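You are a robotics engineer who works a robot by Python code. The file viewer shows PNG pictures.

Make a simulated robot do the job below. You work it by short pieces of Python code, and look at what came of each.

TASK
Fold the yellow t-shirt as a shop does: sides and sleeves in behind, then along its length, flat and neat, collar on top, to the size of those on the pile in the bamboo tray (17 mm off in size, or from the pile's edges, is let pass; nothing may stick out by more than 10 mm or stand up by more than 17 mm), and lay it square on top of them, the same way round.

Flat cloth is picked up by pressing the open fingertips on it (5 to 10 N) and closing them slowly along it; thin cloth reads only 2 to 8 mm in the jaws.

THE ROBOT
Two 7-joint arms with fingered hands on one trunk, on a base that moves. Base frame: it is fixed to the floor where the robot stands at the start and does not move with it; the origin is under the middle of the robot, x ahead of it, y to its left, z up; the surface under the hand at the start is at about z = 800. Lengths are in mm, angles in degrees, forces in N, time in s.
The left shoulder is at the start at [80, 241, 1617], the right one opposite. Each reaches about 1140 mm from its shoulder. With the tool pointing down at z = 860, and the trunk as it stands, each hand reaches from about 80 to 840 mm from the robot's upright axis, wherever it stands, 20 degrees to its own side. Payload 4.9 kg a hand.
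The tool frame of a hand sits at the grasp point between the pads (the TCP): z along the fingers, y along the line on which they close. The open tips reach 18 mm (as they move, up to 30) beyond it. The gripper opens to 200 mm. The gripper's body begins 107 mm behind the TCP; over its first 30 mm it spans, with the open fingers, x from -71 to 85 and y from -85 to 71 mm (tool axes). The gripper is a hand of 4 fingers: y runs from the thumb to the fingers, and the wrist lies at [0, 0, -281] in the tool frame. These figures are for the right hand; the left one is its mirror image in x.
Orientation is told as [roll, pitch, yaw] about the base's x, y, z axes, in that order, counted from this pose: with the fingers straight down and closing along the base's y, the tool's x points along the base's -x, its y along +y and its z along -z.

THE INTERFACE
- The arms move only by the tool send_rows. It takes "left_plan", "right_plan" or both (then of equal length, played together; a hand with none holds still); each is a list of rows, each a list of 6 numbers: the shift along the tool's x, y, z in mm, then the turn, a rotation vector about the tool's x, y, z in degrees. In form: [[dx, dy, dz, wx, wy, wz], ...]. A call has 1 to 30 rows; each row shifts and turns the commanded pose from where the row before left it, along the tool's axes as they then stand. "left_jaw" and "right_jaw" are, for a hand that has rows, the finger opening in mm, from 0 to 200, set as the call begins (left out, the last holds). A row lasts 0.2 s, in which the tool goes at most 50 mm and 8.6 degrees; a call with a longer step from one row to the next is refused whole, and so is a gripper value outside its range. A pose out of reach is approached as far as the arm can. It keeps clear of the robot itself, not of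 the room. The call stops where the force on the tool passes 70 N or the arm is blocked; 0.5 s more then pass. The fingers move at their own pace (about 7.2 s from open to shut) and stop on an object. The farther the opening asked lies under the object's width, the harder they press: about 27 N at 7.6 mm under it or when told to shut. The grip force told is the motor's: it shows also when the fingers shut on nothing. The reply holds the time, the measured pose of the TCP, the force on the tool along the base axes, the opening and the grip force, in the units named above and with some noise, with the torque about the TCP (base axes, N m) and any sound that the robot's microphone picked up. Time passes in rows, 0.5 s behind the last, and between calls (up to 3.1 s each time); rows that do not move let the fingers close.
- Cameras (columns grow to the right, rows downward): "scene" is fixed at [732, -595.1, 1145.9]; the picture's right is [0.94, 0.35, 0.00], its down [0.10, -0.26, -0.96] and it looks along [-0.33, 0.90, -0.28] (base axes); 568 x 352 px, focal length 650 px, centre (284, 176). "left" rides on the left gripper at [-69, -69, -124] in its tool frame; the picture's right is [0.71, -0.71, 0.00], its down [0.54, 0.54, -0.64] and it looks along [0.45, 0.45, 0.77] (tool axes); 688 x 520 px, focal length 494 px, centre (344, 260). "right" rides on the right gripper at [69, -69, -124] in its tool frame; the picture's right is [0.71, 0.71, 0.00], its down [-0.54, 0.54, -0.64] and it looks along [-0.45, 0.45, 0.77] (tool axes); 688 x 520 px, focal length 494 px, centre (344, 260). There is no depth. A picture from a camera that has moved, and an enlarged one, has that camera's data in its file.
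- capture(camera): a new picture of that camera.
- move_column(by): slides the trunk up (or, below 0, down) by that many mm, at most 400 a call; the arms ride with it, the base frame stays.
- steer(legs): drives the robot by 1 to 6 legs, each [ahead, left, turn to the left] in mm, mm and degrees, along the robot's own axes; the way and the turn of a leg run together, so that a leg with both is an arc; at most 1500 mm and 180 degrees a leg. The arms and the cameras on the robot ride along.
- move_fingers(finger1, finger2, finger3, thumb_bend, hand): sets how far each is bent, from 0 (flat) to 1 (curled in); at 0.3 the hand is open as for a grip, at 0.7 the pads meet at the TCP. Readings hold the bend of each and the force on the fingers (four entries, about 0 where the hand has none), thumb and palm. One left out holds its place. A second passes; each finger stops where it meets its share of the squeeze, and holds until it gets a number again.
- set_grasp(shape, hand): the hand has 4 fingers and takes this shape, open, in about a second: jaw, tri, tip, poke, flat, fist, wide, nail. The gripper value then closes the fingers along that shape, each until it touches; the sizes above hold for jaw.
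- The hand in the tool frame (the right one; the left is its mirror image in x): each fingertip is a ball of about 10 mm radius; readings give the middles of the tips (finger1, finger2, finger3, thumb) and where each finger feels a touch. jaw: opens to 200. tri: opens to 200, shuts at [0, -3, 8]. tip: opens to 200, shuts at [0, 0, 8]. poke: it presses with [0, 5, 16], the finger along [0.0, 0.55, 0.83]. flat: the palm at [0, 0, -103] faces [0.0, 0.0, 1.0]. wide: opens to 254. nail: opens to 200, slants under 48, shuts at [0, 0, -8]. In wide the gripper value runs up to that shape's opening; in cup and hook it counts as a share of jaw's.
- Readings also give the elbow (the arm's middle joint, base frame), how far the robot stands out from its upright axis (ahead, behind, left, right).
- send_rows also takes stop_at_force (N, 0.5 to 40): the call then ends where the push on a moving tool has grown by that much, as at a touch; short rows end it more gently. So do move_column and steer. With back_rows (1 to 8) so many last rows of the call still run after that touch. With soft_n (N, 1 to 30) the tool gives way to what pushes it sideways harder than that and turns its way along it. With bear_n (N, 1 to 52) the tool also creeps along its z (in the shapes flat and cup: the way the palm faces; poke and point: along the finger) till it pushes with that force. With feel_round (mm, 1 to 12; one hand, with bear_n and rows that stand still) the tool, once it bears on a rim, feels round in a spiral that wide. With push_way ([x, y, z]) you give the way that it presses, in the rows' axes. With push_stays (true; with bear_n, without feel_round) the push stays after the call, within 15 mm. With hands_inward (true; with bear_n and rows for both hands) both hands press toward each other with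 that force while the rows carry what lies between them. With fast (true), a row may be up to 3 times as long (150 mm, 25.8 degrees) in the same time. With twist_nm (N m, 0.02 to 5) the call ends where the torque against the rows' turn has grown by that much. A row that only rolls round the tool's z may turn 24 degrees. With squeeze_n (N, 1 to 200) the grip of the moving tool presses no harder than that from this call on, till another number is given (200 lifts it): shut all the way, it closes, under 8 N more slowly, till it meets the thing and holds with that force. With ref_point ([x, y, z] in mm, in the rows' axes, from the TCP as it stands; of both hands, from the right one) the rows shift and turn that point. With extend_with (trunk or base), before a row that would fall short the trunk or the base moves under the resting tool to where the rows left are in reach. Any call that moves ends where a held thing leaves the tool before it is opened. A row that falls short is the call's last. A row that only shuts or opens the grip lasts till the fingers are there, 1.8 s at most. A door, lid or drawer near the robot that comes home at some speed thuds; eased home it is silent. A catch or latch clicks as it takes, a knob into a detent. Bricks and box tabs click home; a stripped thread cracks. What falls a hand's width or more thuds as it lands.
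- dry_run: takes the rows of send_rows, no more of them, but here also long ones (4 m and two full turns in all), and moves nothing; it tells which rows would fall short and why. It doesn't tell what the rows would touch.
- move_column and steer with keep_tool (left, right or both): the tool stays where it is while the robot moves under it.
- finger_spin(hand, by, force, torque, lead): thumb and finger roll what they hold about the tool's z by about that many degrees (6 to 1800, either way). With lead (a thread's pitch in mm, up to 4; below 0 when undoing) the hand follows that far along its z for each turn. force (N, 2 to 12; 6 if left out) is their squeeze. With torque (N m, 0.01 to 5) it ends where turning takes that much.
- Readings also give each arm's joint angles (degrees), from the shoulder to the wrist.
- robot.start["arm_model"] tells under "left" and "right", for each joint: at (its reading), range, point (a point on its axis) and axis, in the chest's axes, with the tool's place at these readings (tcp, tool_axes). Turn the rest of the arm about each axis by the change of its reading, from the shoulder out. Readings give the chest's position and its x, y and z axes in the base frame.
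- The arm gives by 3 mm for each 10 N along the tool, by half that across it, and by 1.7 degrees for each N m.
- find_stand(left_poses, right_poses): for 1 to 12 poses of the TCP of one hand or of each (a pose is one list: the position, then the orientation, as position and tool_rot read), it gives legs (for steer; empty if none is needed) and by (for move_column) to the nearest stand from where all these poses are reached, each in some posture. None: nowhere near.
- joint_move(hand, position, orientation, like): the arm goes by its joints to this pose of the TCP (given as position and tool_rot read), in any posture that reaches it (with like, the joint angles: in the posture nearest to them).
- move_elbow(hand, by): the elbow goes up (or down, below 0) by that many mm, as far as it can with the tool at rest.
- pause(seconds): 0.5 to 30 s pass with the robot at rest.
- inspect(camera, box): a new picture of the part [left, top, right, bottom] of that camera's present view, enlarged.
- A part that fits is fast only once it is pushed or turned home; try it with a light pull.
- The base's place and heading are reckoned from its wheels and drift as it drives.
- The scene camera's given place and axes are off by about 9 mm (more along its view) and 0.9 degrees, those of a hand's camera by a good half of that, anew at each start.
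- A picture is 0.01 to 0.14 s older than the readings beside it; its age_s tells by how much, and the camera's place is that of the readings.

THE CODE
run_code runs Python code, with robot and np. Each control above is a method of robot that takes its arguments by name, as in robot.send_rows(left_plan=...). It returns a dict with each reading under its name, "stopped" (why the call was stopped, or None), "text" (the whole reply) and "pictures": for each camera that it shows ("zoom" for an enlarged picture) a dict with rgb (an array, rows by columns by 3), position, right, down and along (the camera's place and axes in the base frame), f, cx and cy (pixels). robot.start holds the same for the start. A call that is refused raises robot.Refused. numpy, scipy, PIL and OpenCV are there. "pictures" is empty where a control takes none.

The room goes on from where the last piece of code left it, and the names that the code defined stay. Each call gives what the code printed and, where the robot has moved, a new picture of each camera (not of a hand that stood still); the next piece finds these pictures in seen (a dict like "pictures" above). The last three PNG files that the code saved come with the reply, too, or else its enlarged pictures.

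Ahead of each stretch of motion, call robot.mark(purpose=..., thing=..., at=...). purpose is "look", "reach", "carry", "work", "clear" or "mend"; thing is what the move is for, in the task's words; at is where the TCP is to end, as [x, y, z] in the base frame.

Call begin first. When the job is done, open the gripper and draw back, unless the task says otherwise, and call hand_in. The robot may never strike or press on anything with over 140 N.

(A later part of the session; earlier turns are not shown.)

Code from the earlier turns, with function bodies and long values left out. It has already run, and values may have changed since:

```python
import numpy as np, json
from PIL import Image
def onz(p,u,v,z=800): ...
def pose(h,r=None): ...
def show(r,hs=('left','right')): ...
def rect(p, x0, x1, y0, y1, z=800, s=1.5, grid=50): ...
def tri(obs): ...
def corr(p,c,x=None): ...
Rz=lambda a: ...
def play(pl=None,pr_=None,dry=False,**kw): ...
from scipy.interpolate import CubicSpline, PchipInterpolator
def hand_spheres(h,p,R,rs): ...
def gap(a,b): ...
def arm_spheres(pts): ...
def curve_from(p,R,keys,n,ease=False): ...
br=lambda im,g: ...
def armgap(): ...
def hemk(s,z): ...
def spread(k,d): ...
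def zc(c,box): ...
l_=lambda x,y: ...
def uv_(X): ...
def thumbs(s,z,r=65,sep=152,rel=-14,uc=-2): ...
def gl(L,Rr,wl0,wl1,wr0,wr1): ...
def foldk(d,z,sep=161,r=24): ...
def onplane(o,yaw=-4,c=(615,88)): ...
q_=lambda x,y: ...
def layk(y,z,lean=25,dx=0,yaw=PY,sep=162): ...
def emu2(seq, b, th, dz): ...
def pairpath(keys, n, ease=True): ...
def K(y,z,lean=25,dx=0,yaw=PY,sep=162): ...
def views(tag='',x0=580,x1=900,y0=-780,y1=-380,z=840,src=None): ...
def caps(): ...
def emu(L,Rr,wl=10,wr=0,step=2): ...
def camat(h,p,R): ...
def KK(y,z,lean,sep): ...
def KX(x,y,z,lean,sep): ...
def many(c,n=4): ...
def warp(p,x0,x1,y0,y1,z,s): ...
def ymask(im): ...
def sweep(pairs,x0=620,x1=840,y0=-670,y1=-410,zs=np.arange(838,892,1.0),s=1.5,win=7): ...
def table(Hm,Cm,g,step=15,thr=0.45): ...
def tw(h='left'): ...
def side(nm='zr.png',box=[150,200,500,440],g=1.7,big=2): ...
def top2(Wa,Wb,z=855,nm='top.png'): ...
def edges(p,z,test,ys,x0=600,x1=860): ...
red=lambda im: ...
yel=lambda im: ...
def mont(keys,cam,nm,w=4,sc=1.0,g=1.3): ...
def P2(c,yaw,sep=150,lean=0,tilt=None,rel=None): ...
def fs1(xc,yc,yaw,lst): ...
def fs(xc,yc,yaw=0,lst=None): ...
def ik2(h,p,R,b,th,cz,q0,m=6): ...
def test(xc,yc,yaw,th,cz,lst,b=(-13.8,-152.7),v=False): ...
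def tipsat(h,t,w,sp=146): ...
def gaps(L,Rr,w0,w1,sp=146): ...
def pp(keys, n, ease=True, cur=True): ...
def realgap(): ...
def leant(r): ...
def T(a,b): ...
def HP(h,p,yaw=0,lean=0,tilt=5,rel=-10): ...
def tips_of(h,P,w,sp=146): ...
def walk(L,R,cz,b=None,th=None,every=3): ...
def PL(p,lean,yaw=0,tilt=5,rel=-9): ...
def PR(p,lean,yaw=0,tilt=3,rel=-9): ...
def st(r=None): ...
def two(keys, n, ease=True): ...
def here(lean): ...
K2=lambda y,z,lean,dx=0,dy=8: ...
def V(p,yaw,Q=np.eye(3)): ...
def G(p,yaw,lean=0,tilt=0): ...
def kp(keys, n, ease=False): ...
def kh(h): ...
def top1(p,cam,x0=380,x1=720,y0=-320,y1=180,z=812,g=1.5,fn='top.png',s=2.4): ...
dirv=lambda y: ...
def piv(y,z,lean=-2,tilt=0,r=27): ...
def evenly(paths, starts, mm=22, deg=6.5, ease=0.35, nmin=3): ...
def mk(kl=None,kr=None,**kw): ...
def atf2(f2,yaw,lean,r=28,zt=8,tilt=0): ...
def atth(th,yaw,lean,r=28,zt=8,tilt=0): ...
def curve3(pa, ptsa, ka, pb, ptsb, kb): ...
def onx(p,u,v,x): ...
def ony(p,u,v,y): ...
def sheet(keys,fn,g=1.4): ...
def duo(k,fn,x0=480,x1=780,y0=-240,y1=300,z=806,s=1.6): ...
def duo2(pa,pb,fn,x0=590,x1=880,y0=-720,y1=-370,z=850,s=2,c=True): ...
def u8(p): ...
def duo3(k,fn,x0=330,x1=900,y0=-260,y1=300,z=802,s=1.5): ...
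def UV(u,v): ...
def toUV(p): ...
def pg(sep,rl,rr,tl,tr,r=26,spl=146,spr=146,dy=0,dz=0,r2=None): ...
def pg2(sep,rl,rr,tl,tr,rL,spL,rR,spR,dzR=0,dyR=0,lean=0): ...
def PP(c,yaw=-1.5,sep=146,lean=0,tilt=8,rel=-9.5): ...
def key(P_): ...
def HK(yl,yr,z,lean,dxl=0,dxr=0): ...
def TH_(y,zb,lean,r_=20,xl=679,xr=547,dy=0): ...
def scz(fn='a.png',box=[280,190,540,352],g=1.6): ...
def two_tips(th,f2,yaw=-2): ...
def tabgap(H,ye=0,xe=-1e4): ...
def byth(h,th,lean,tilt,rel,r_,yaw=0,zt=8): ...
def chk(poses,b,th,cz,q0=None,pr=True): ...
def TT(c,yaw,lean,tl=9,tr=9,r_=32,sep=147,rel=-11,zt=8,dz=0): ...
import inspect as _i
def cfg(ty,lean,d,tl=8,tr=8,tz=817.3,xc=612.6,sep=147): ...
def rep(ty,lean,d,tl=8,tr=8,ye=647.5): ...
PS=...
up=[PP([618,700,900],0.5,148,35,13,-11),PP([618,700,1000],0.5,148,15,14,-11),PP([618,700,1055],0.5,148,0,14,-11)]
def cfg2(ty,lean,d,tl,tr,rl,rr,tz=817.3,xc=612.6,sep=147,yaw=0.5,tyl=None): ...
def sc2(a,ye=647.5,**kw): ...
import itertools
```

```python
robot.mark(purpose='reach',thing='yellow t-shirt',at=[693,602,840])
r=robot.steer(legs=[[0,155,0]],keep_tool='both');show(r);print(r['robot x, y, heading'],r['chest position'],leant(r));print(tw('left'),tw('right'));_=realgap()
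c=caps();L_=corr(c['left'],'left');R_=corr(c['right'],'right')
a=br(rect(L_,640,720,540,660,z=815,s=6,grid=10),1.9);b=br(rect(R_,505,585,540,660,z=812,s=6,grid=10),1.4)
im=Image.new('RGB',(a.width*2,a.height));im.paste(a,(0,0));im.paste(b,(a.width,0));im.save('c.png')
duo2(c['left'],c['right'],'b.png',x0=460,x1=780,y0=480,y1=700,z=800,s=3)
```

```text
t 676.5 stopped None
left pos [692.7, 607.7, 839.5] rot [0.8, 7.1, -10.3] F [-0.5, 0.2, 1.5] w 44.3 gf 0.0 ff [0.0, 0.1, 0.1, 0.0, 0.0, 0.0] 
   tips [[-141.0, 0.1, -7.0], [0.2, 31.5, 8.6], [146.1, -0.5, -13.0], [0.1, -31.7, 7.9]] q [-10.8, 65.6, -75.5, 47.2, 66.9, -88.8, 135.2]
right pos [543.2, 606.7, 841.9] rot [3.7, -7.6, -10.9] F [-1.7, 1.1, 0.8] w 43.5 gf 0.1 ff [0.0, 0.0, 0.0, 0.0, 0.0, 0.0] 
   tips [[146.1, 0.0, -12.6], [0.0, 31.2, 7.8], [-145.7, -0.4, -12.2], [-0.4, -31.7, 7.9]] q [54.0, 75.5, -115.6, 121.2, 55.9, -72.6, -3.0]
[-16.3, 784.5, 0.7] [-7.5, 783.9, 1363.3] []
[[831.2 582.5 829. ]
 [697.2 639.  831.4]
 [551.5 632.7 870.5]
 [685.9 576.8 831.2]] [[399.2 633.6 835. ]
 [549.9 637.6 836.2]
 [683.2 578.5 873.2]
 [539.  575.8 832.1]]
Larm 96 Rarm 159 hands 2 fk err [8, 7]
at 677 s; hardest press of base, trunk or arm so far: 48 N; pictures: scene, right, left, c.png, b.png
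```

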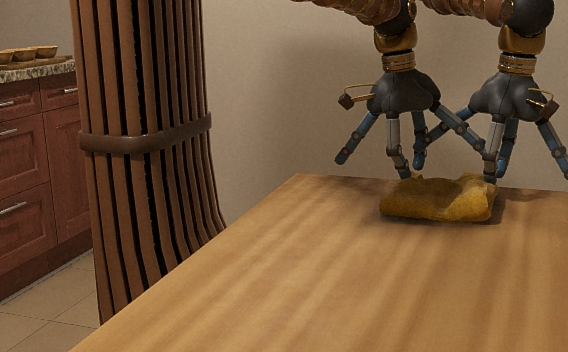

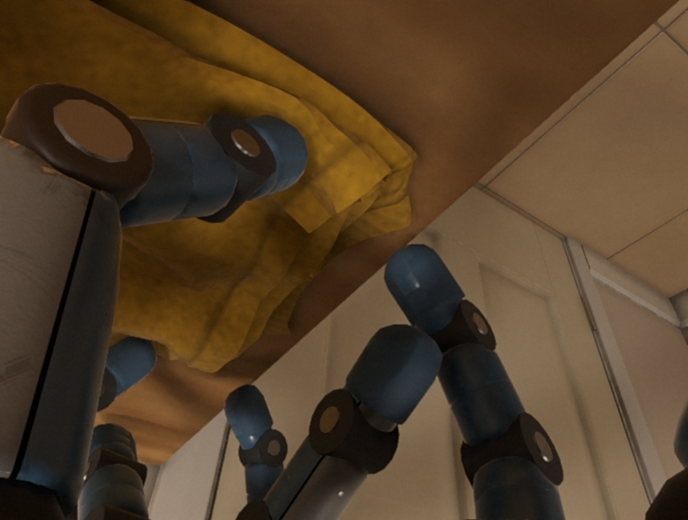

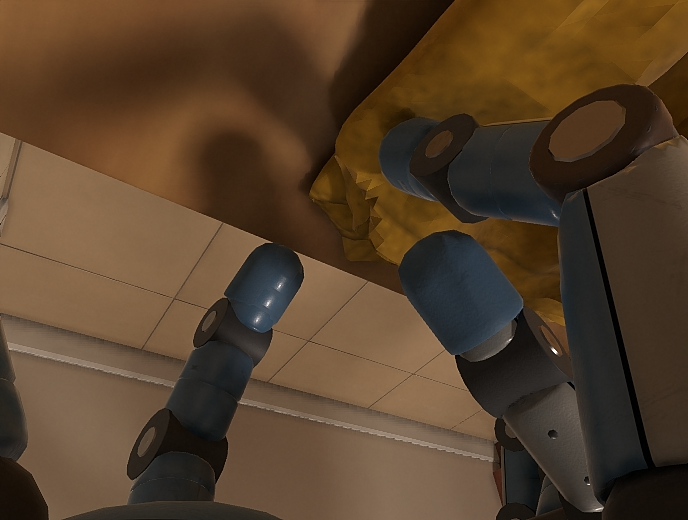

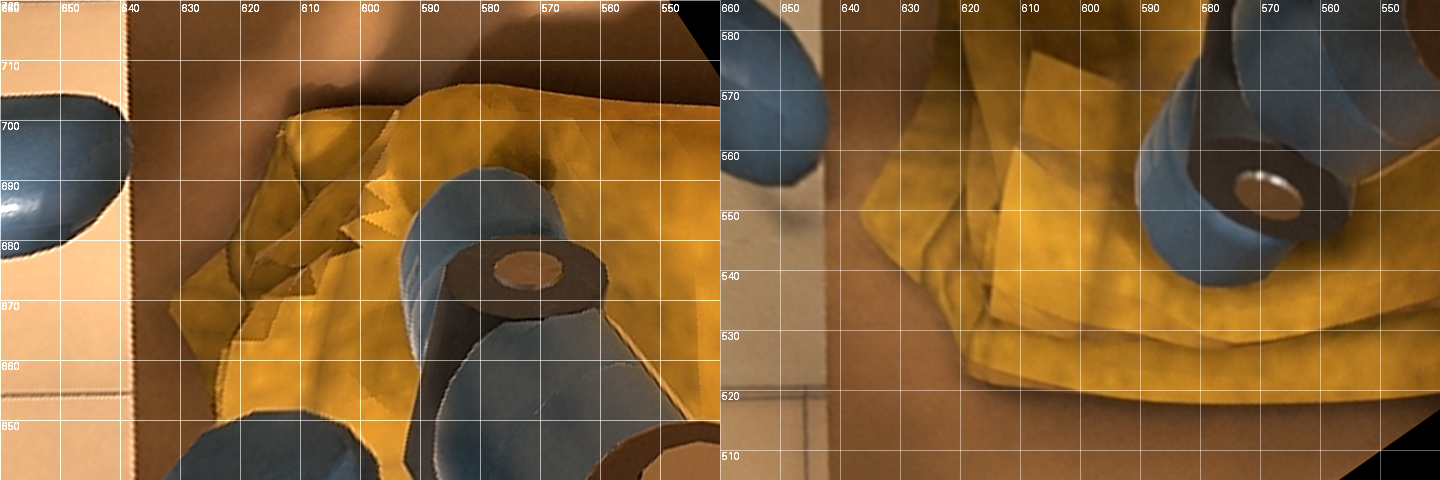

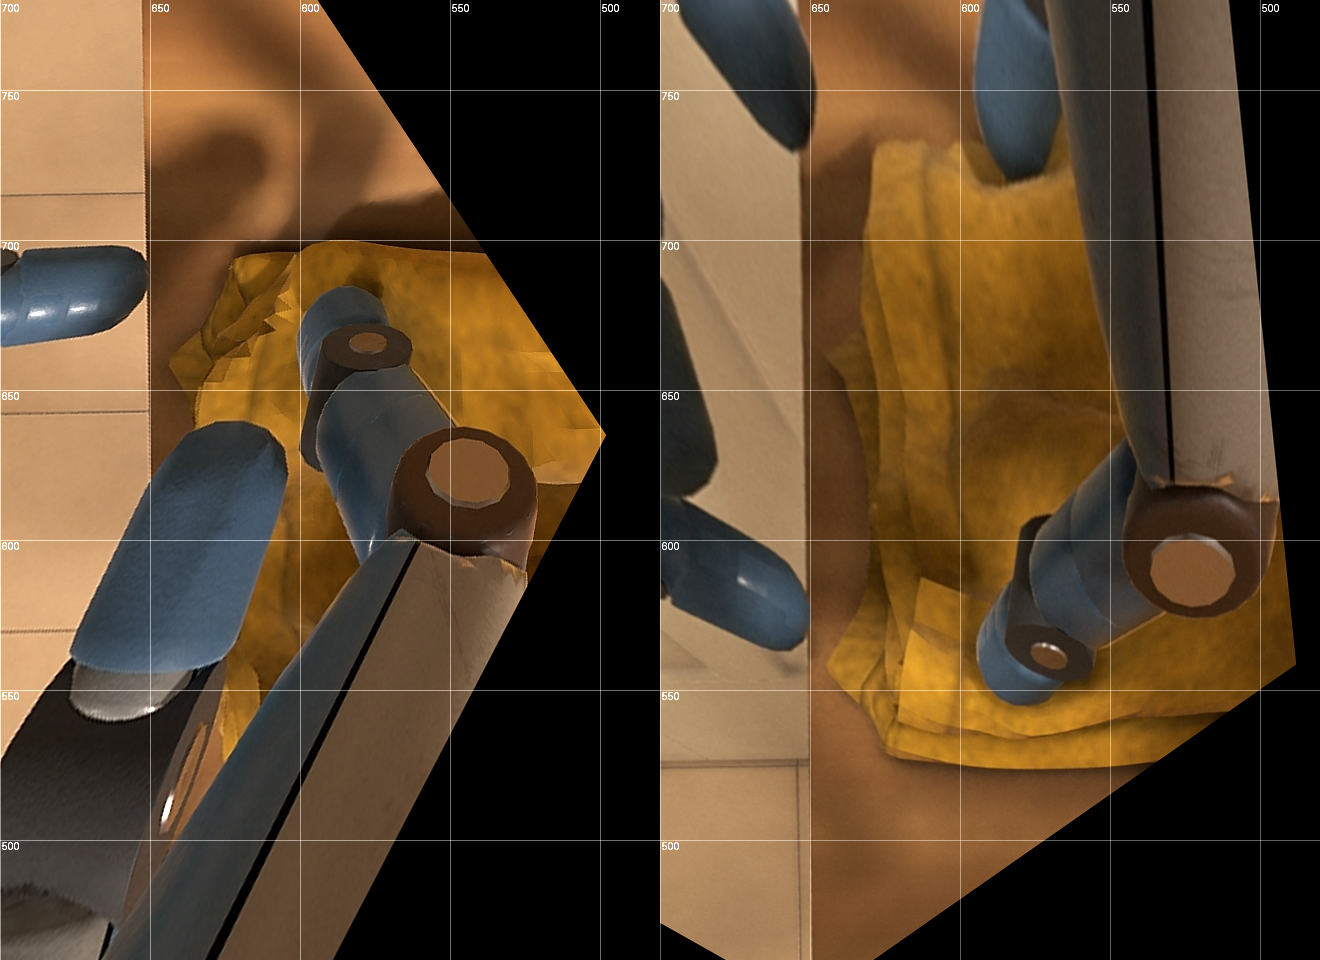

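```python
def seq(keys,n,w0=None,w1=None,xc=612.3,lagrows=0.6):
    # keys: rows of [ty,tzl,tzr,lean,tl,tr]; jaw runs w0->w1 at the fingers' pace
    K=np.array(keys,float);f=PchipInterpolator(np.arange(len(K)),K) if len(K)>2 else (lambda s:K[0]+(K[1]-K[0])*s)
    L=[];R=[];info=[]
    for i in range(1,n+1):
        k=f(i/n*(len(K)-1));w=w0 if w1 is None else (min(w1,w0+5.55*i) if w1>w0 else max(w1,w0-5.55*i))
        a,b=TT([xc,k[0],k[2]],0.5,k[3],k[4],k[5],w/2+10,147,-11,8,k[1]-k[2]);L.append(a);R.append(b);info.append(w)
    return L,R,info
def clear(L,R,ws,ye=651.5):
    o=[]
    for a,b,w in zip(L,R,ws):
        H=[hand_spheres(h,*p,[146,w/2+10]*2) for h,p in (('left',a),('right',b))];t=[tips_of(h,p,w) for h,p in (('left',a),('right',b))]
        H2=[h_[np.linalg.norm(h_[:,:3]-t_[3],axis=1)>30] for h_,t_ in zip(H,t)]
        o.append([round(float(tabgap(h_,ye))) for h_ in H2]+[round(float(gap(*H)))])
    print(o)
L1,R1,ws=seq([[576.3,831.2,832.1,-2,7,8],[576,818,820,-1,6,8]],5,44,70);clear(L1,R1,ws)
L2,R2,ws=seq([[576,817,819.5,-1,6,8],[598,817,819.5,5,5,8],[616,817,819.5,18,4,8],[625,817,819.5,32,3,8]],12,70);clear(L2,R2,ws)
robot.mark(purpose='reach',thing='yellow t-shirt',at=[695,620,825])
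r=play(L1,R1,left_jaw=70,right_jaw=70);print(tw('left')[3],tw('right')[3])
```

```text
[[18, 21, 4], [15, 19, 5], [13, 16, 7], [12, 14, 8], [11, 11, 9]]
[[11, 10, 9], [11, 9, 9], [11, 9, 8], [11, 11, 8], [11, 13, 8], [11, 16, 7], [10, 18, 7], [10, 20, 6], [9, 22, 6], [9, 23, 5], [8, 23, 5], [8, 22, 5]]
t 678.1 stopped None
left pos [694.5, 620.8, 825.8] rot [-0.1, 6.1, -10.4] F [0.5, -1.8, 0.9] w 70.6 gf 0.0 ff [0.0, 0.0, 0.0, 0.0, 0.0, 0.0] 
   tips [[-141.0, 0.1, -7.0], [0.3, 45.3, 7.8], [146.1, -0.5, -13.0], [-0.1, -43.8, 9.2]] q [-8.2, 63.9, -75.9, 50.1, 65.5, -87.5, 135.2]
right pos [545.6, 619.0, 830.7] rot [2.6, -7.5, -10.7] F [-3.5, -0.3, 1.0] w 69.3 gf 0.0 ff [0.1, 0.1, 0.0, 0.0, 0.1, 0.1] 
   tips [[146.1, 0.0, -12.6], [-0.5, 44.6, 8.4], [-145.7, -0.4, -12.2], [-0.6, -44.7, 7.5]] q [51.5, 74.4, -115.8, 119.5, 55.2, -73.6, -1.9]
[685.7 577.9 816.7] [539.2 575.1 821.3]
at 678 s; hardest press of base, trunk or arm so far: 48 N; pictures: scene, right, left
```

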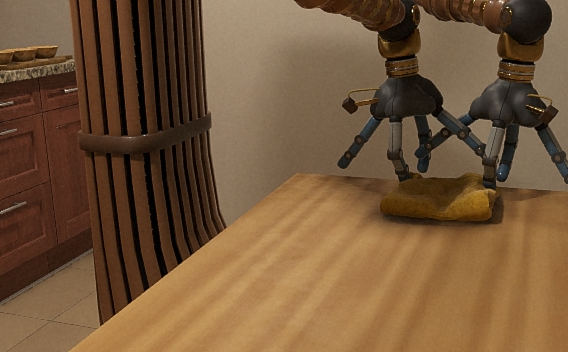

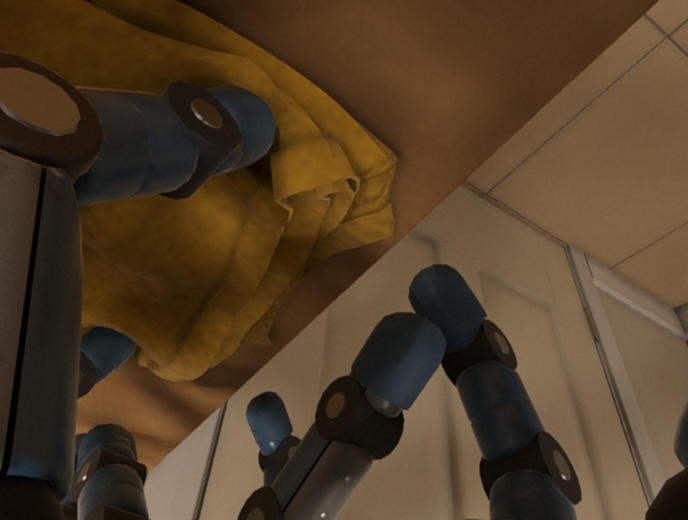

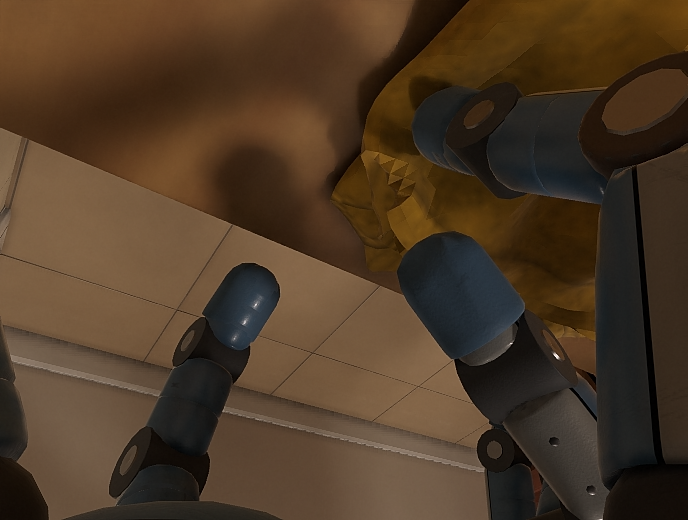

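```python
L2,R2,ws=seq([[576.5,816.7,821,-1,6,8],[598,816.7,821,5,5,8],[616,816.7,821,18,4,8],[626,816.7,821,32,3,8]],12,70)
L2=[pose('left')]*4+L2;R2=[pose('right')]*4+R2
robot.mark(purpose='work',thing='yellow t-shirt',at=[695,668,805])
r=play(L2,R2,bear_n=4);print(tw('left'),tw('right'),leant(r))
def look2(gl=1.9,gr=1.6):
    c=caps();br(Image.fromarray(c['left']['rgb']),gl).resize((1032,780),Image.BICUBIC).save('a.png');br(Image.fromarray(c['right']['rgb']),gr).resize((1032,780),Image.BICUBIC).save('b.png');return c
c=look2();scz('c.png',[330,110,568,257])
```

```text
t 682.2 stopped None
left pos [693.7, 669.0, 799.1] rot [-32.3, -3.4, -10.3] F [1.6, -2.5, 2.5] w 69.7 gf 0.1 ff [0.1, 0.0, 0.0, 0.1, 0.0, 0.1] 
   tips [[-141.0, 0.1, -7.0], [0.3, 45.3, 7.8], [146.1, -0.5, -13.0], [-0.1, -43.8, 9.2]] q [17.0, 45.9, -69.7, 71.6, 67.9, -70.5, 119.5]
right pos [546.5, 669.3, 804.5] rot [-31.0, -12.6, -4.7] F [-0.8, 0.4, 1.6] w 71.0 gf 0.1 ff [0.0, 0.1, 0.0, 0.0, 0.0, 0.0] 
   tips [[146.1, 0.0, -12.6], [-0.5, 44.6, 8.4], [-145.7, -0.4, -12.2], [-0.4, -44.0, 8.2]] q [20.8, 71.7, -117.2, 102.6, 56.8, -101.6, 10.6]
[[832.5 647.7 813.3]
 [701.3 702.3 768.3]
 [550.7 701.6 801.7]
 [685.4 627.9 814.7]] [[402.6 687.6 783.2]
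 [556.3 702.5 775.2]
 [686.4 663.8 846.7]
 [540.1 627.7 819.8]] []
at 682 s; hardest press of base, trunk or arm so far: 48 N; pictures: scene, right, left, a.png, b.png, c.png
```

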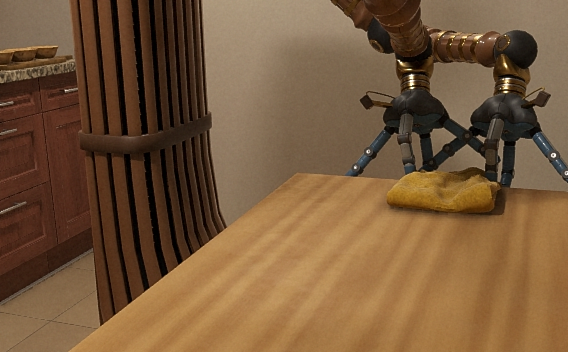

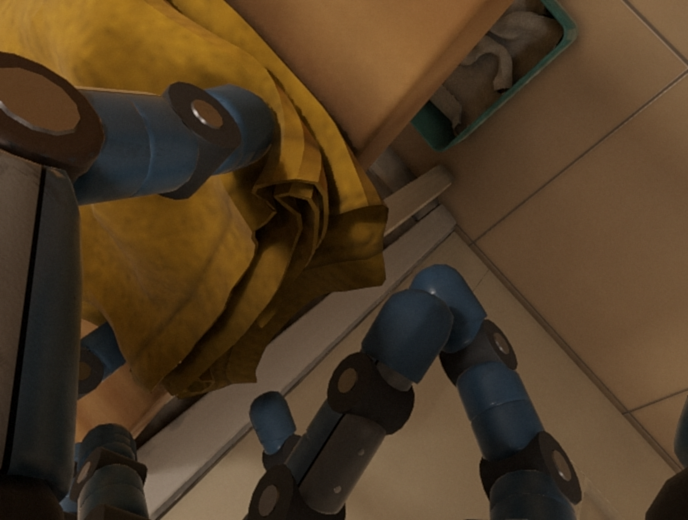

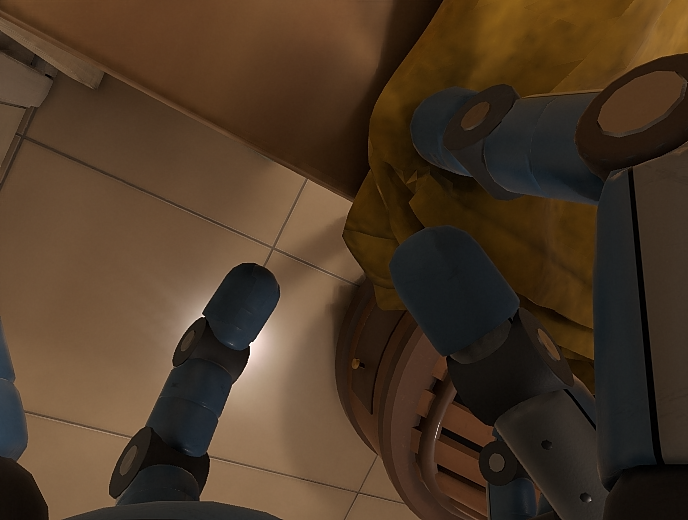

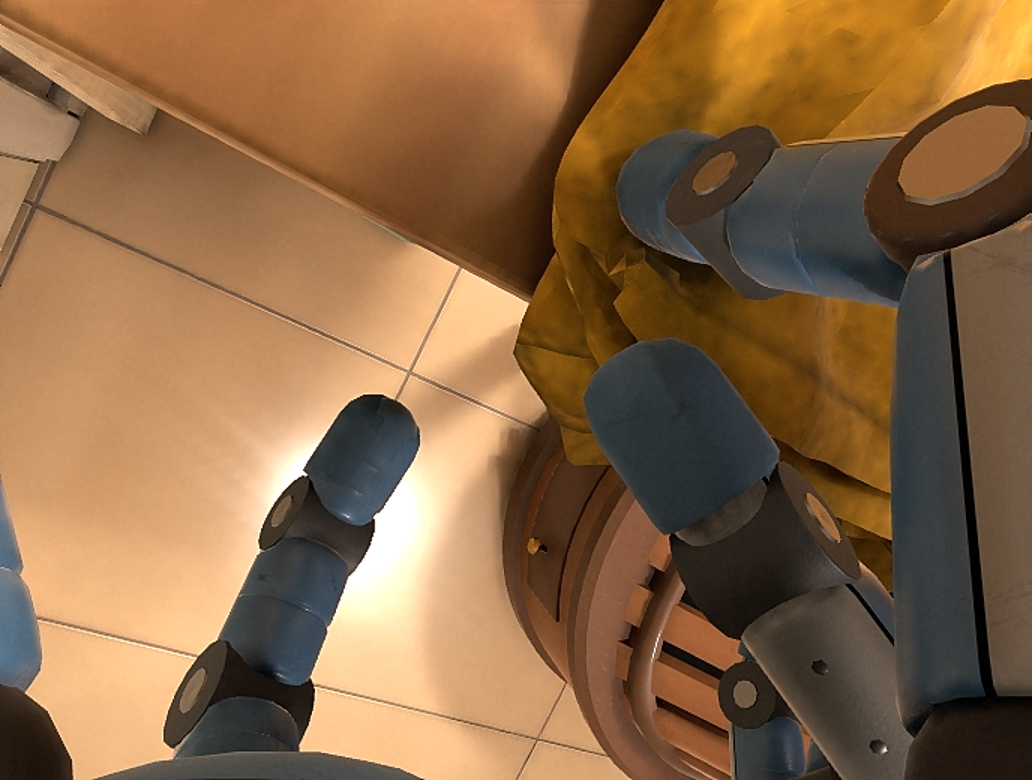

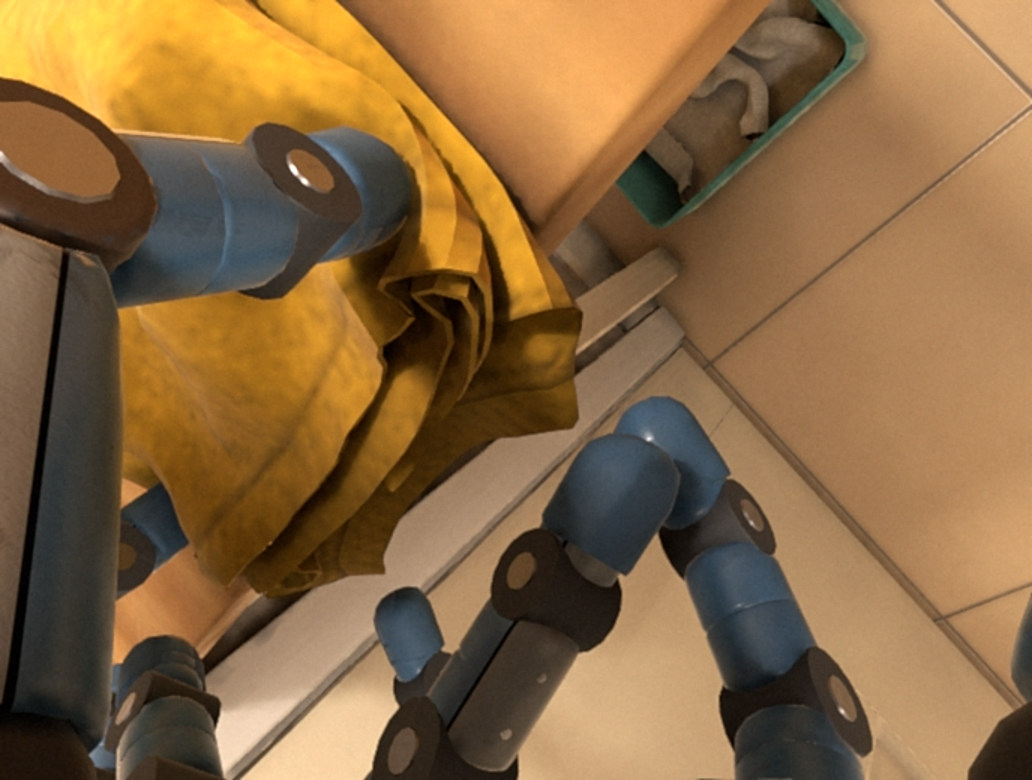

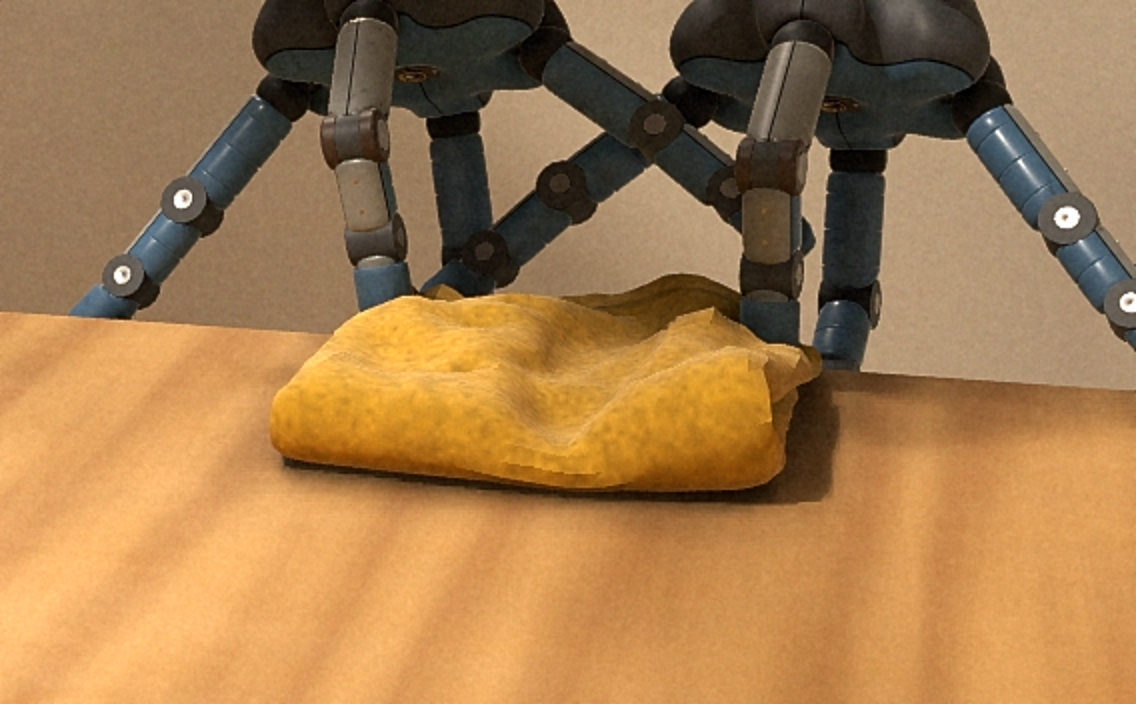

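```python
L_=corr(c['left'],'left');R_=corr(c['right'],'right')
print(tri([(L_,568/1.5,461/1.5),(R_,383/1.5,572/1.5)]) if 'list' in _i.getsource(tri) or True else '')
print('near tip',[onx(R_,577/1.5,425/1.5,x).round(1) for x in (545,548,551)])
print('near sh',[onx(R_,581/1.5,309/1.5,x).round(1) for x in (522,525,528)])
print('far sh',[onx(L_,514/1.5,352/1.5,x).round(1) for x in (695,698,701)])
print('edge',[onz(L_,u/1.5,v/1.5,800).round(1) for u,v in [(0,22),(300,172),(525,290)]],[onz(R_,u/1.5,v/1.5,800).round(1) for u,v in [(533,238),(640,115),(740,0)]])
print('edge low',[ony(R_,u/1.5,v/1.5,651.5).round(1) for u,v in [(548,257),(770,3)]])
```

```text
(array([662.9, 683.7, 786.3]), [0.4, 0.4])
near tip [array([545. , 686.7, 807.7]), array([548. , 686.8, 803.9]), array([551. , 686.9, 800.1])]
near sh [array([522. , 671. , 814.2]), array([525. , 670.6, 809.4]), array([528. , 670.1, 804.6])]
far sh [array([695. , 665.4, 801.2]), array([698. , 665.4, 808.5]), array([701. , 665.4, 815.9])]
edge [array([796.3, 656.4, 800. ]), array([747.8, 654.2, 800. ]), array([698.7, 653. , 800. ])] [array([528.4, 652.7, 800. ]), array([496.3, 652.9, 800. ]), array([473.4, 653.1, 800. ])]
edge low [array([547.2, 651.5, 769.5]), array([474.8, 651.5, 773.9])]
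at 682 s; hardest press of base, trunk or arm so far: 48 N; pictures: none, as the robot has not moved
```

```python
def clear(L,R,ws,ye=653):
    o=[]
    for a,b,w in zip(L,R,ws):
        r_=w/2+10
        H=[hand_spheres('left',*a,[141,r_,146,r_]),hand_spheres('right',*b,[146,r_,146,r_])];t=[tips_of(h,p,w) for h,p in (('left',a),('right',b))]
        H2=[h_[np.linalg.norm(h_[:,:3]-t_[3],axis=1)>30] for h_,t_ in zip(H,t)]
        print(round(w),[round(float(tabgap(h_,ye)),1) for h_ in H2],round(float(gap(*H)),1),'th',t[0][3],t[1][3],'f2',t[0][1],t[1][1],'inL',t[0][0])
print(kh('left'),kh('right'))
keys=[[628,814.7,819.8,32,3,8],[633,814,818.8,43,2.5,9],[638,813.8,818.5,47,4.5,9.5],[642,813.8,818.5,48,8,10],[645,813.8,818.5,48,10.5,10]]
L3,R3,ws=seq(keys,9,70,24,xc=612.6);clear(L3,R3,ws)
keys=[[645,813.8,818.5,48,10.5,10],[650,814,818.3,48,13,11],[654,814.5,818,47,14.5,12.5]]
L4,R4,ws4=seq(keys,5,24,4,xc=612.6);clear(L4,R4,ws4)
print(play(L3,R3,dry=True));walk(L3+L4,R3+R4,1363)
```

```text
[np.float64(693.7), np.float64(669.0), np.float64(799.1), np.float64(-12.447123874571485), np.float64(32.2362673990097), np.float64(-4.020538248414618)] [np.float64(546.5), np.float64(669.3), np.float64(804.5), np.float64(-12.167398943785331), np.float64(30.174436822839155), np.float64(-14.61571830192641)]
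64 [2.7, 18.9] -0.4 th [686.1 630.9 814.3] [539.1 629.6 819.2] f2 [701.6 695.9 762.8] [554.5 696.6 770.2] inL [551.3 700.4 792.3]
59 [3.1, 15.0] -2.2 th [686.1 633.1 814. ] [539.1 631.8 818.9] f2 [700.6 690.1 761.5] [553.5 690.8 768.5] inL [550.7 698.6 788.4]
53 [3.6, 12.8] -3.4 th [686.1 635.3 813.9] [539.1 634.1 818.7] f2 [699.6 686.1 762.7] [552.5 686.9 769.5] inL [550.4 698.3 787.9]
48 [3.2, 11.3] -4.4 th [686.1 637.6 813.8] [539.1 636.3 818.5] f2 [698.6 682.9 764.9] [551.5 683.8 771.7] inL [550.4 699.7 789.6]
42 [2.9, 10.3] -4.9 th [686.1 639.6 813.8] [539.1 638.3 818.5] f2 [697.6 680.3 768.1] [550.4 681.3 774.9] inL [550.5 701.8 792.7]
37 [2.1, 9.3] -3.7 th [686.1 641.4 813.8] [539.1 640.1 818.5] f2 [696.5 677.9 771.7] [549.4 679.  778.5] inL [551.  704.5 796.9]
31 [1.7, 8.7] -2.3 th [686.1 643.  813.8] [539.1 641.7 818.5] f2 [695.5 675.6 775.5] [548.4 676.7 782.3] inL [551.4 706.9 801.1]
26 [1.8, 8.2] -1.4 th [686.1 644.4 813.8] [539.1 643.1 818.5] f2 [694.4 673.4 779.6] [547.4 674.3 786.2] inL [551.8 708.6 805. ]
24 [0.7, 8.9] -0.4 th [686.1 645.6 813.8] [539.1 644.4 818.5] f2 [694.1 673.5 780.7] [547.1 674.4 787.4] inL [552.4 711.  807.2]
18 [0.9, 8.5] 0.1 th [686.1 647.8 813.9] [539.1 646.5 818.4] f2 [693.1 672.  784.8] [546.1 672.8 791.3] inL [552.8 713.4 811.1]
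13 [1.5, 7.0] 0.3 th [686.1 649.7 813.9] [539.1 648.4 818.3] f2 [692.  670.4 789. ] [545.1 671.  795.1] inL [553.1 715.2 814.8]
7 [2.5, 6.8] 0.9 th [686.1 651.5 814.1] [539.1 650.2 818.2] f2 [691.  668.6 793.3] [544.1 669.  799. ] inL [553.2 716.6 818.2]
4 [2.7, 6.5] 1.6 th [686.1 653.2 814.3] [539.1 651.9 818.1] f2 [690.4 668.3 796.1] [543.4 668.5 801.4] inL [553.5 718.3 821.1]
4 [1.9, 7.1] 3.0 th [686.1 654.6 814.5] [539.1 653.4 818. ] f2 [690.4 669.9 796.5] [543.4 670.2 801.4] inL [554.  720.5 822.8]
every row is in reach
left fingertips at the last pose, as now bent (base frame): [[829.0, 635.0, 810.0], [699.0, 688.0, 763.0], [553.0, 712.0, 807.0], [682.0, 631.0, 830.0]]
right fingertips at the last pose, as now bent (base frame): [[398.0, 673.0, 778.0], [551.0, 689.0, 771.0], [680.0, 675.0, 854.0], [535.0, 627.0, 833.0]]
None
0 l e0 elb[377, 1092, 1052] q[18, 44, -68, 69, 72, -68, 113] r e0 elb[477, 465, 1200] q[17, 71, -118, 98, 58, -104, 10] 50
3 l e0 elb[364, 1092, 1039] q[18, 41, -64, 66, 79, -66, 103] r e0 elb[482, 507, 1197] q[11, 71, -121, 93, 59, -109, 11] 44
6 l e0 elb[378, 1081, 1051] q[16, 43, -62, 61, 85, -70, 99] r e0 elb[486, 516, 1207] q[9, 72, -122, 93, 61, -109, 12] 50
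9 l e0 elb[391, 1072, 1063] q[13, 45, -61, 57, 87, -73, 97] r e0 elb[488, 516, 1211] q[9, 73, -122, 94, 61, -109, 13] 54
12 l e0 elb[400, 1066, 1072] q[12, 47, -61, 54, 89, -75, 96] r e0 elb[490, 514, 1217] q[9, 74, -123, 96, 61, -109, 14] 61
13 l e0 elb[402, 1064, 1074] q[12, 47, -61, 54, 89, -75, 96] r e0 elb[490, 513, 1217] q[10, 74, -123, 96, 60, -109, 14] 64
at 682 s; hardest press of base, trunk or arm so far: 48 N; pictures: scene
```

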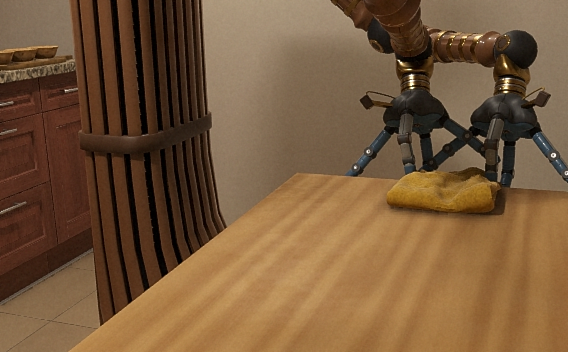

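```python
from scipy.optimize import minimize
def cf3(ty,lean,w,tl,tr,rl,rr,zl=813.8,zr=818.6,dl=0):
    r_=w/2+10
    return byth('left',[686,ty+.3,zl],lean+dl,tl,rl,r_,0.5),byth('right',[539.4,ty-.3,zr],lean-dl,tr,rr,r_,0.5)
def sc3(ty,lean,w,*x,ye=653):
    a,b=cf3(ty,lean,w,*x[:4],dl=x[4]);r_=w/2+10
    H=[hand_spheres('left',*a,[141,r_,146,r_]),hand_spheres('right',*b,[146,r_,146,r_])];t=[tips_of(h,p,w) for h,p in (('left',a),('right',b))]
    H2=[h_[np.linalg.norm(h_[:,:3]-t_[3],axis=1)>30] for h_,t_ in zip(H,t)]
    return np.array([float(tabgap(h_,ye)) for h_ in H2]+[float(gap(*H))])
x0=np.array([3,8,-11,-11,0.]);print(sc3(628,32,70,*x0))
ST=[(632,41,59),(636,45,48),(640,47,37),(644,47,26),(648,47,15),(652,47,6)];X=[]
for s in ST:
    f=lambda x:-np.minimum(sc3(*s,*x),6).min()-0.05*np.minimum(sc3(*s,*x),8).sum()+0.02*((x-x0)**2*[.5,.5,1,1,2]).sum()
    o=min((minimize(f,x0+d_,method='Nelder-Mead',options=dict(maxfev=500,initial_simplex=x0+d_+np.r_[np.zeros((1,5)),np.eye(5)*2])) for d_ in (0,np.array([2,0,0,0,0]))),key=lambda o:o.fun);x0=o.x;X.append(x0);print(s,x0.round(1),sc3(*s,*x0).round(1))
```

```text
[ 1.70982264 24.15385736  2.61752503]
(632, 41, 59) [  0.3   8.3  -8.9 -16.3  -3.2] [ 5.9 23.9  5.9]
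(636, 45, 48) [  1.6  10.7  -9.2 -17.9  -4.7] [ 5.7 16.7  5.7]
(640, 47, 37) [  3.3  12.5  -8.8 -18.7  -5.6] [ 5.  11.8  5. ]
(644, 47, 26) [  7.7  10.9 -11.8 -16.9  -6. ] [5.3 8.3 5.3]
(648, 47, 15) [ 11.6  13.9 -14.3 -15.8  -6.5] [5.7 5.7 5.8]
(652, 47, 6) [ 12.9  13.2 -14.6 -15.9  -6.9] [6.6 8.  6. ]
at 682 s; hardest press of base, trunk or arm so far: 48 N; pictures: none, as the robot has not moved
```

```python
KK=np.array([[0,628,32,32,3,8,-11,-11,814.7,819.8],[2,632,36,42,.8,8.3,-9.5,-15.5,814,818.8],[4,636,39,48,1.8,10.5,-9.5,-17.5,813.8,818.6],[6,640,40,50,3.8,12,-9.5,-18,813.8,818.6],[8,644,40,51,7.7,11.5,-11.8,-17,813.8,818.6],[10,648,40,51,11.3,13,-14,-16,813.8,818.5],[12,652,40,51,12.9,13.2,-14.6,-16,814.2,818.3],[13,653,40,51,13,13.2,-14.6,-16,814.4,818.2]])
fk_=PchipInterpolator(KK[:,0],KK[:,1:])
def cl(i,w):
    k=fk_(i);r_=w/2+10
    return byth('left',[685.7,k[0]+.2,k[7]],k[1],k[3],k[5],r_,0.5),byth('right',[539.7,k[0]-.2,k[8]],k[2],k[4],k[6],r_,0.5)
ws=[max(4,70-5.55*i) for i in range(1,14)];Pp=[cl(i+1,w) for i,w in enumerate(ws)];L3=[p[0] for p in Pp];R3=[p[1] for p in Pp]
clear(L3,R3,ws);play(L3,R3,dry=True);walk(L3,R3,1363)
```

```text
64 [4.9, 25.2] 4.3 th [685.7 630.2 814.3] [539.7 629.8 819.2] f2 [699.7 699.  767.3] [558.8 696.7 771.3] inL [549.2 697.5 796.1]
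59 [6.2, 24.6] 5.2 th [685.7 632.2 814. ] [539.7 631.8 818.8] f2 [698.2 695.2 768.1] [560.1 690.5 770.2] inL [548.  694.9 794.7]
53 [6.4, 21.6] 5.3 th [685.7 634.2 813.9] [539.7 633.8 818.7] f2 [697.3 691.4 769.4] [560.1 685.6 770.9] inL [547.6 694.6 794.9]
48 [6.3, 18.0] 5.1 th [685.7 636.2 813.8] [539.7 635.8 818.6] f2 [696.4 688.  771.4] [559.3 682.  773. ] inL [547.5 695.  796.5]
42 [6.2, 15.5] 3.8 th [685.7 638.2 813.8] [539.7 637.8 818.6] f2 [695.6 685.2 774.2] [558.  679.5 776.2] inL [547.4 696.  799.1]
37 [5.7, 13.4] 3.4 th [685.7 640.2 813.8] [539.7 639.8 818.6] f2 [694.7 682.7 777.4] [556.5 677.4 779.6] inL [547.5 697.6 802.7]
31 [5.3, 11.3] 2.9 th [685.7 642.2 813.8] [539.7 641.8 818.6] f2 [694.5 680.2 780.8] [554.6 675.3 782.9] inL [548.8 701.9 806.4]
26 [5.4, 9.4] 3.8 th [685.7 644.2 813.8] [539.7 643.8 818.6] f2 [694.6 677.7 784.2] [552.5 673.4 786.4] inL [550.8 707.6 809.6]
20 [5.5, 7.9] 3.1 th [685.7 646.2 813.8] [539.7 645.8 818.6] f2 [694.4 675.2 787.6] [550.5 671.9 790.2] inL [552.7 712.8 812.9]
14 [5.7, 6.4] 2.9 th [685.7 648.2 813.8] [539.7 647.8 818.5] f2 [693.7 672.9 791. ] [548.8 670.4 794.1] inL [554.2 716.9 816. ]
9 [6.5, 8.8] 2.8 th [685.7 650.4 813.9] [539.7 650.  818.4] f2 [692.6 670.9 794.7] [547.3 669.  797.9] inL [554.8 719.3 819.1]
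4 [7.6, 10.0] 2.7 th [685.7 652.2 814.2] [539.7 651.8 818.3] f2 [691.4 669.2 798.2] [546.  667.5 801.3] inL [554.8 720.5 821.7]
4 [7.6, 11.0] 3.2 th [685.7 653.2 814.4] [539.7 652.8 818.2] f2 [691.4 670.2 798.4] [546.  668.5 801.2] inL [554.9 721.7 822. ]
every row is in reach
left fingertips at the last pose, as now bent (base frame): [[825.0, 626.0, 817.0], [700.0, 693.0, 776.0], [556.0, 722.0, 822.0], [678.0, 630.0, 835.0]]
right fingertips at the last pose, as now bent (base frame): [[401.0, 675.0, 770.0], [554.0, 689.0, 778.0], [674.0, 676.0, 874.0], [531.0, 629.0, 840.0]]
0 l e0 elb[381, 1093, 1056] q[18, 45, -69, 71, 68, -69, 119] r e0 elb[476, 463, 1199] q[17, 71, -118, 97, 57, -105, 12] 41
3 l e0 elb[371, 1096, 1046] q[19, 43, -68, 71, 71, -67, 115] r e0 elb[484, 515, 1201] q[10, 71, -122, 92, 59, -109, 18] 37
6 l e0 elb[382, 1089, 1056] q[17, 44, -66, 67, 76, -69, 111] r e0 elb[489, 533, 1212] q[7, 73, -124, 92, 62, -109, 19] 47
9 l e0 elb[402, 1071, 1076] q[13, 47, -64, 60, 82, -74, 103] r e0 elb[492, 536, 1219] q[6, 74, -125, 93, 62, -109, 19] 60
12 l e0 elb[408, 1067, 1081] q[12, 48, -64, 58, 83, -75, 101] r e0 elb[493, 538, 1223] q[6, 75, -126, 94, 63, -109, 20] 62
at 682 s; hardest press of base, trunk or arm so far: 48 N; pictures: scene
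```

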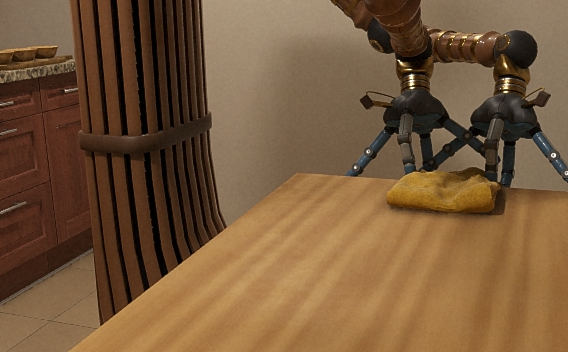

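```python
robot.mark(purpose='reach',thing='yellow t-shirt',at=[690,660,808])
r=play(L3[:8],R3[:8],left_jaw=26,right_jaw=26);print(tw('left'),tw('right'),leant(r));_=realgap()
c=look2();scz('c.png',[330,110,568,257])
```

```text
t 684.5 stopped None
left pos [690.6, 665.9, 806.5] rot [-40.6, -1.3, -13.5] F [-1.0, -3.8, 6.8] w 29.2 gf 15.2 ff [0.0, 0.1, 0.0, 0.0, 0.0, 0.1] 
   tips [[-135.7, 0.3, -4.4], [-0.3, 6.5, -1.4], [141.9, -1.1, -8.5], [-0.5, -18.5, 4.2]] q [16.1, 45.2, -65.5, 66.3, 77.5, -71.6, 109.1]
right pos [544.8, 664.4, 808.2] rot [-48.9, -20.3, -1.7] F [-0.8, -0.4, 2.1] w 26.9 gf 10.7 ff [0.0, 0.0, 0.1, 0.0, 0.0, 0.1] 
   tips [[121.6, 0.3, 4.2], [-1.0, 9.2, -1.3], [-120.2, 0.7, 5.5], [-0.4, -15.8, 4.1]] q [6.5, 74.5, -125.5, 93.1, 63.6, -108.7, 20.4]
[[823.2 637.3 812.7]
 [692.3 671.5 803.3]
 [553.6 703.6 810.4]
 [687.  649.5 815.4]] [[431.8 664.8 763.2]
 [548.1 671.3 802.8]
 [658.8 657.3 846. ]
 [541.6 651.  817. ]] []
Larm 50 Rarm 167 hands -4 fk err [7, 6]
at 686 s; hardest press of base, trunk or arm so far: 48 N; pictures: scene, right, left, a.png, b.png, c.png
```

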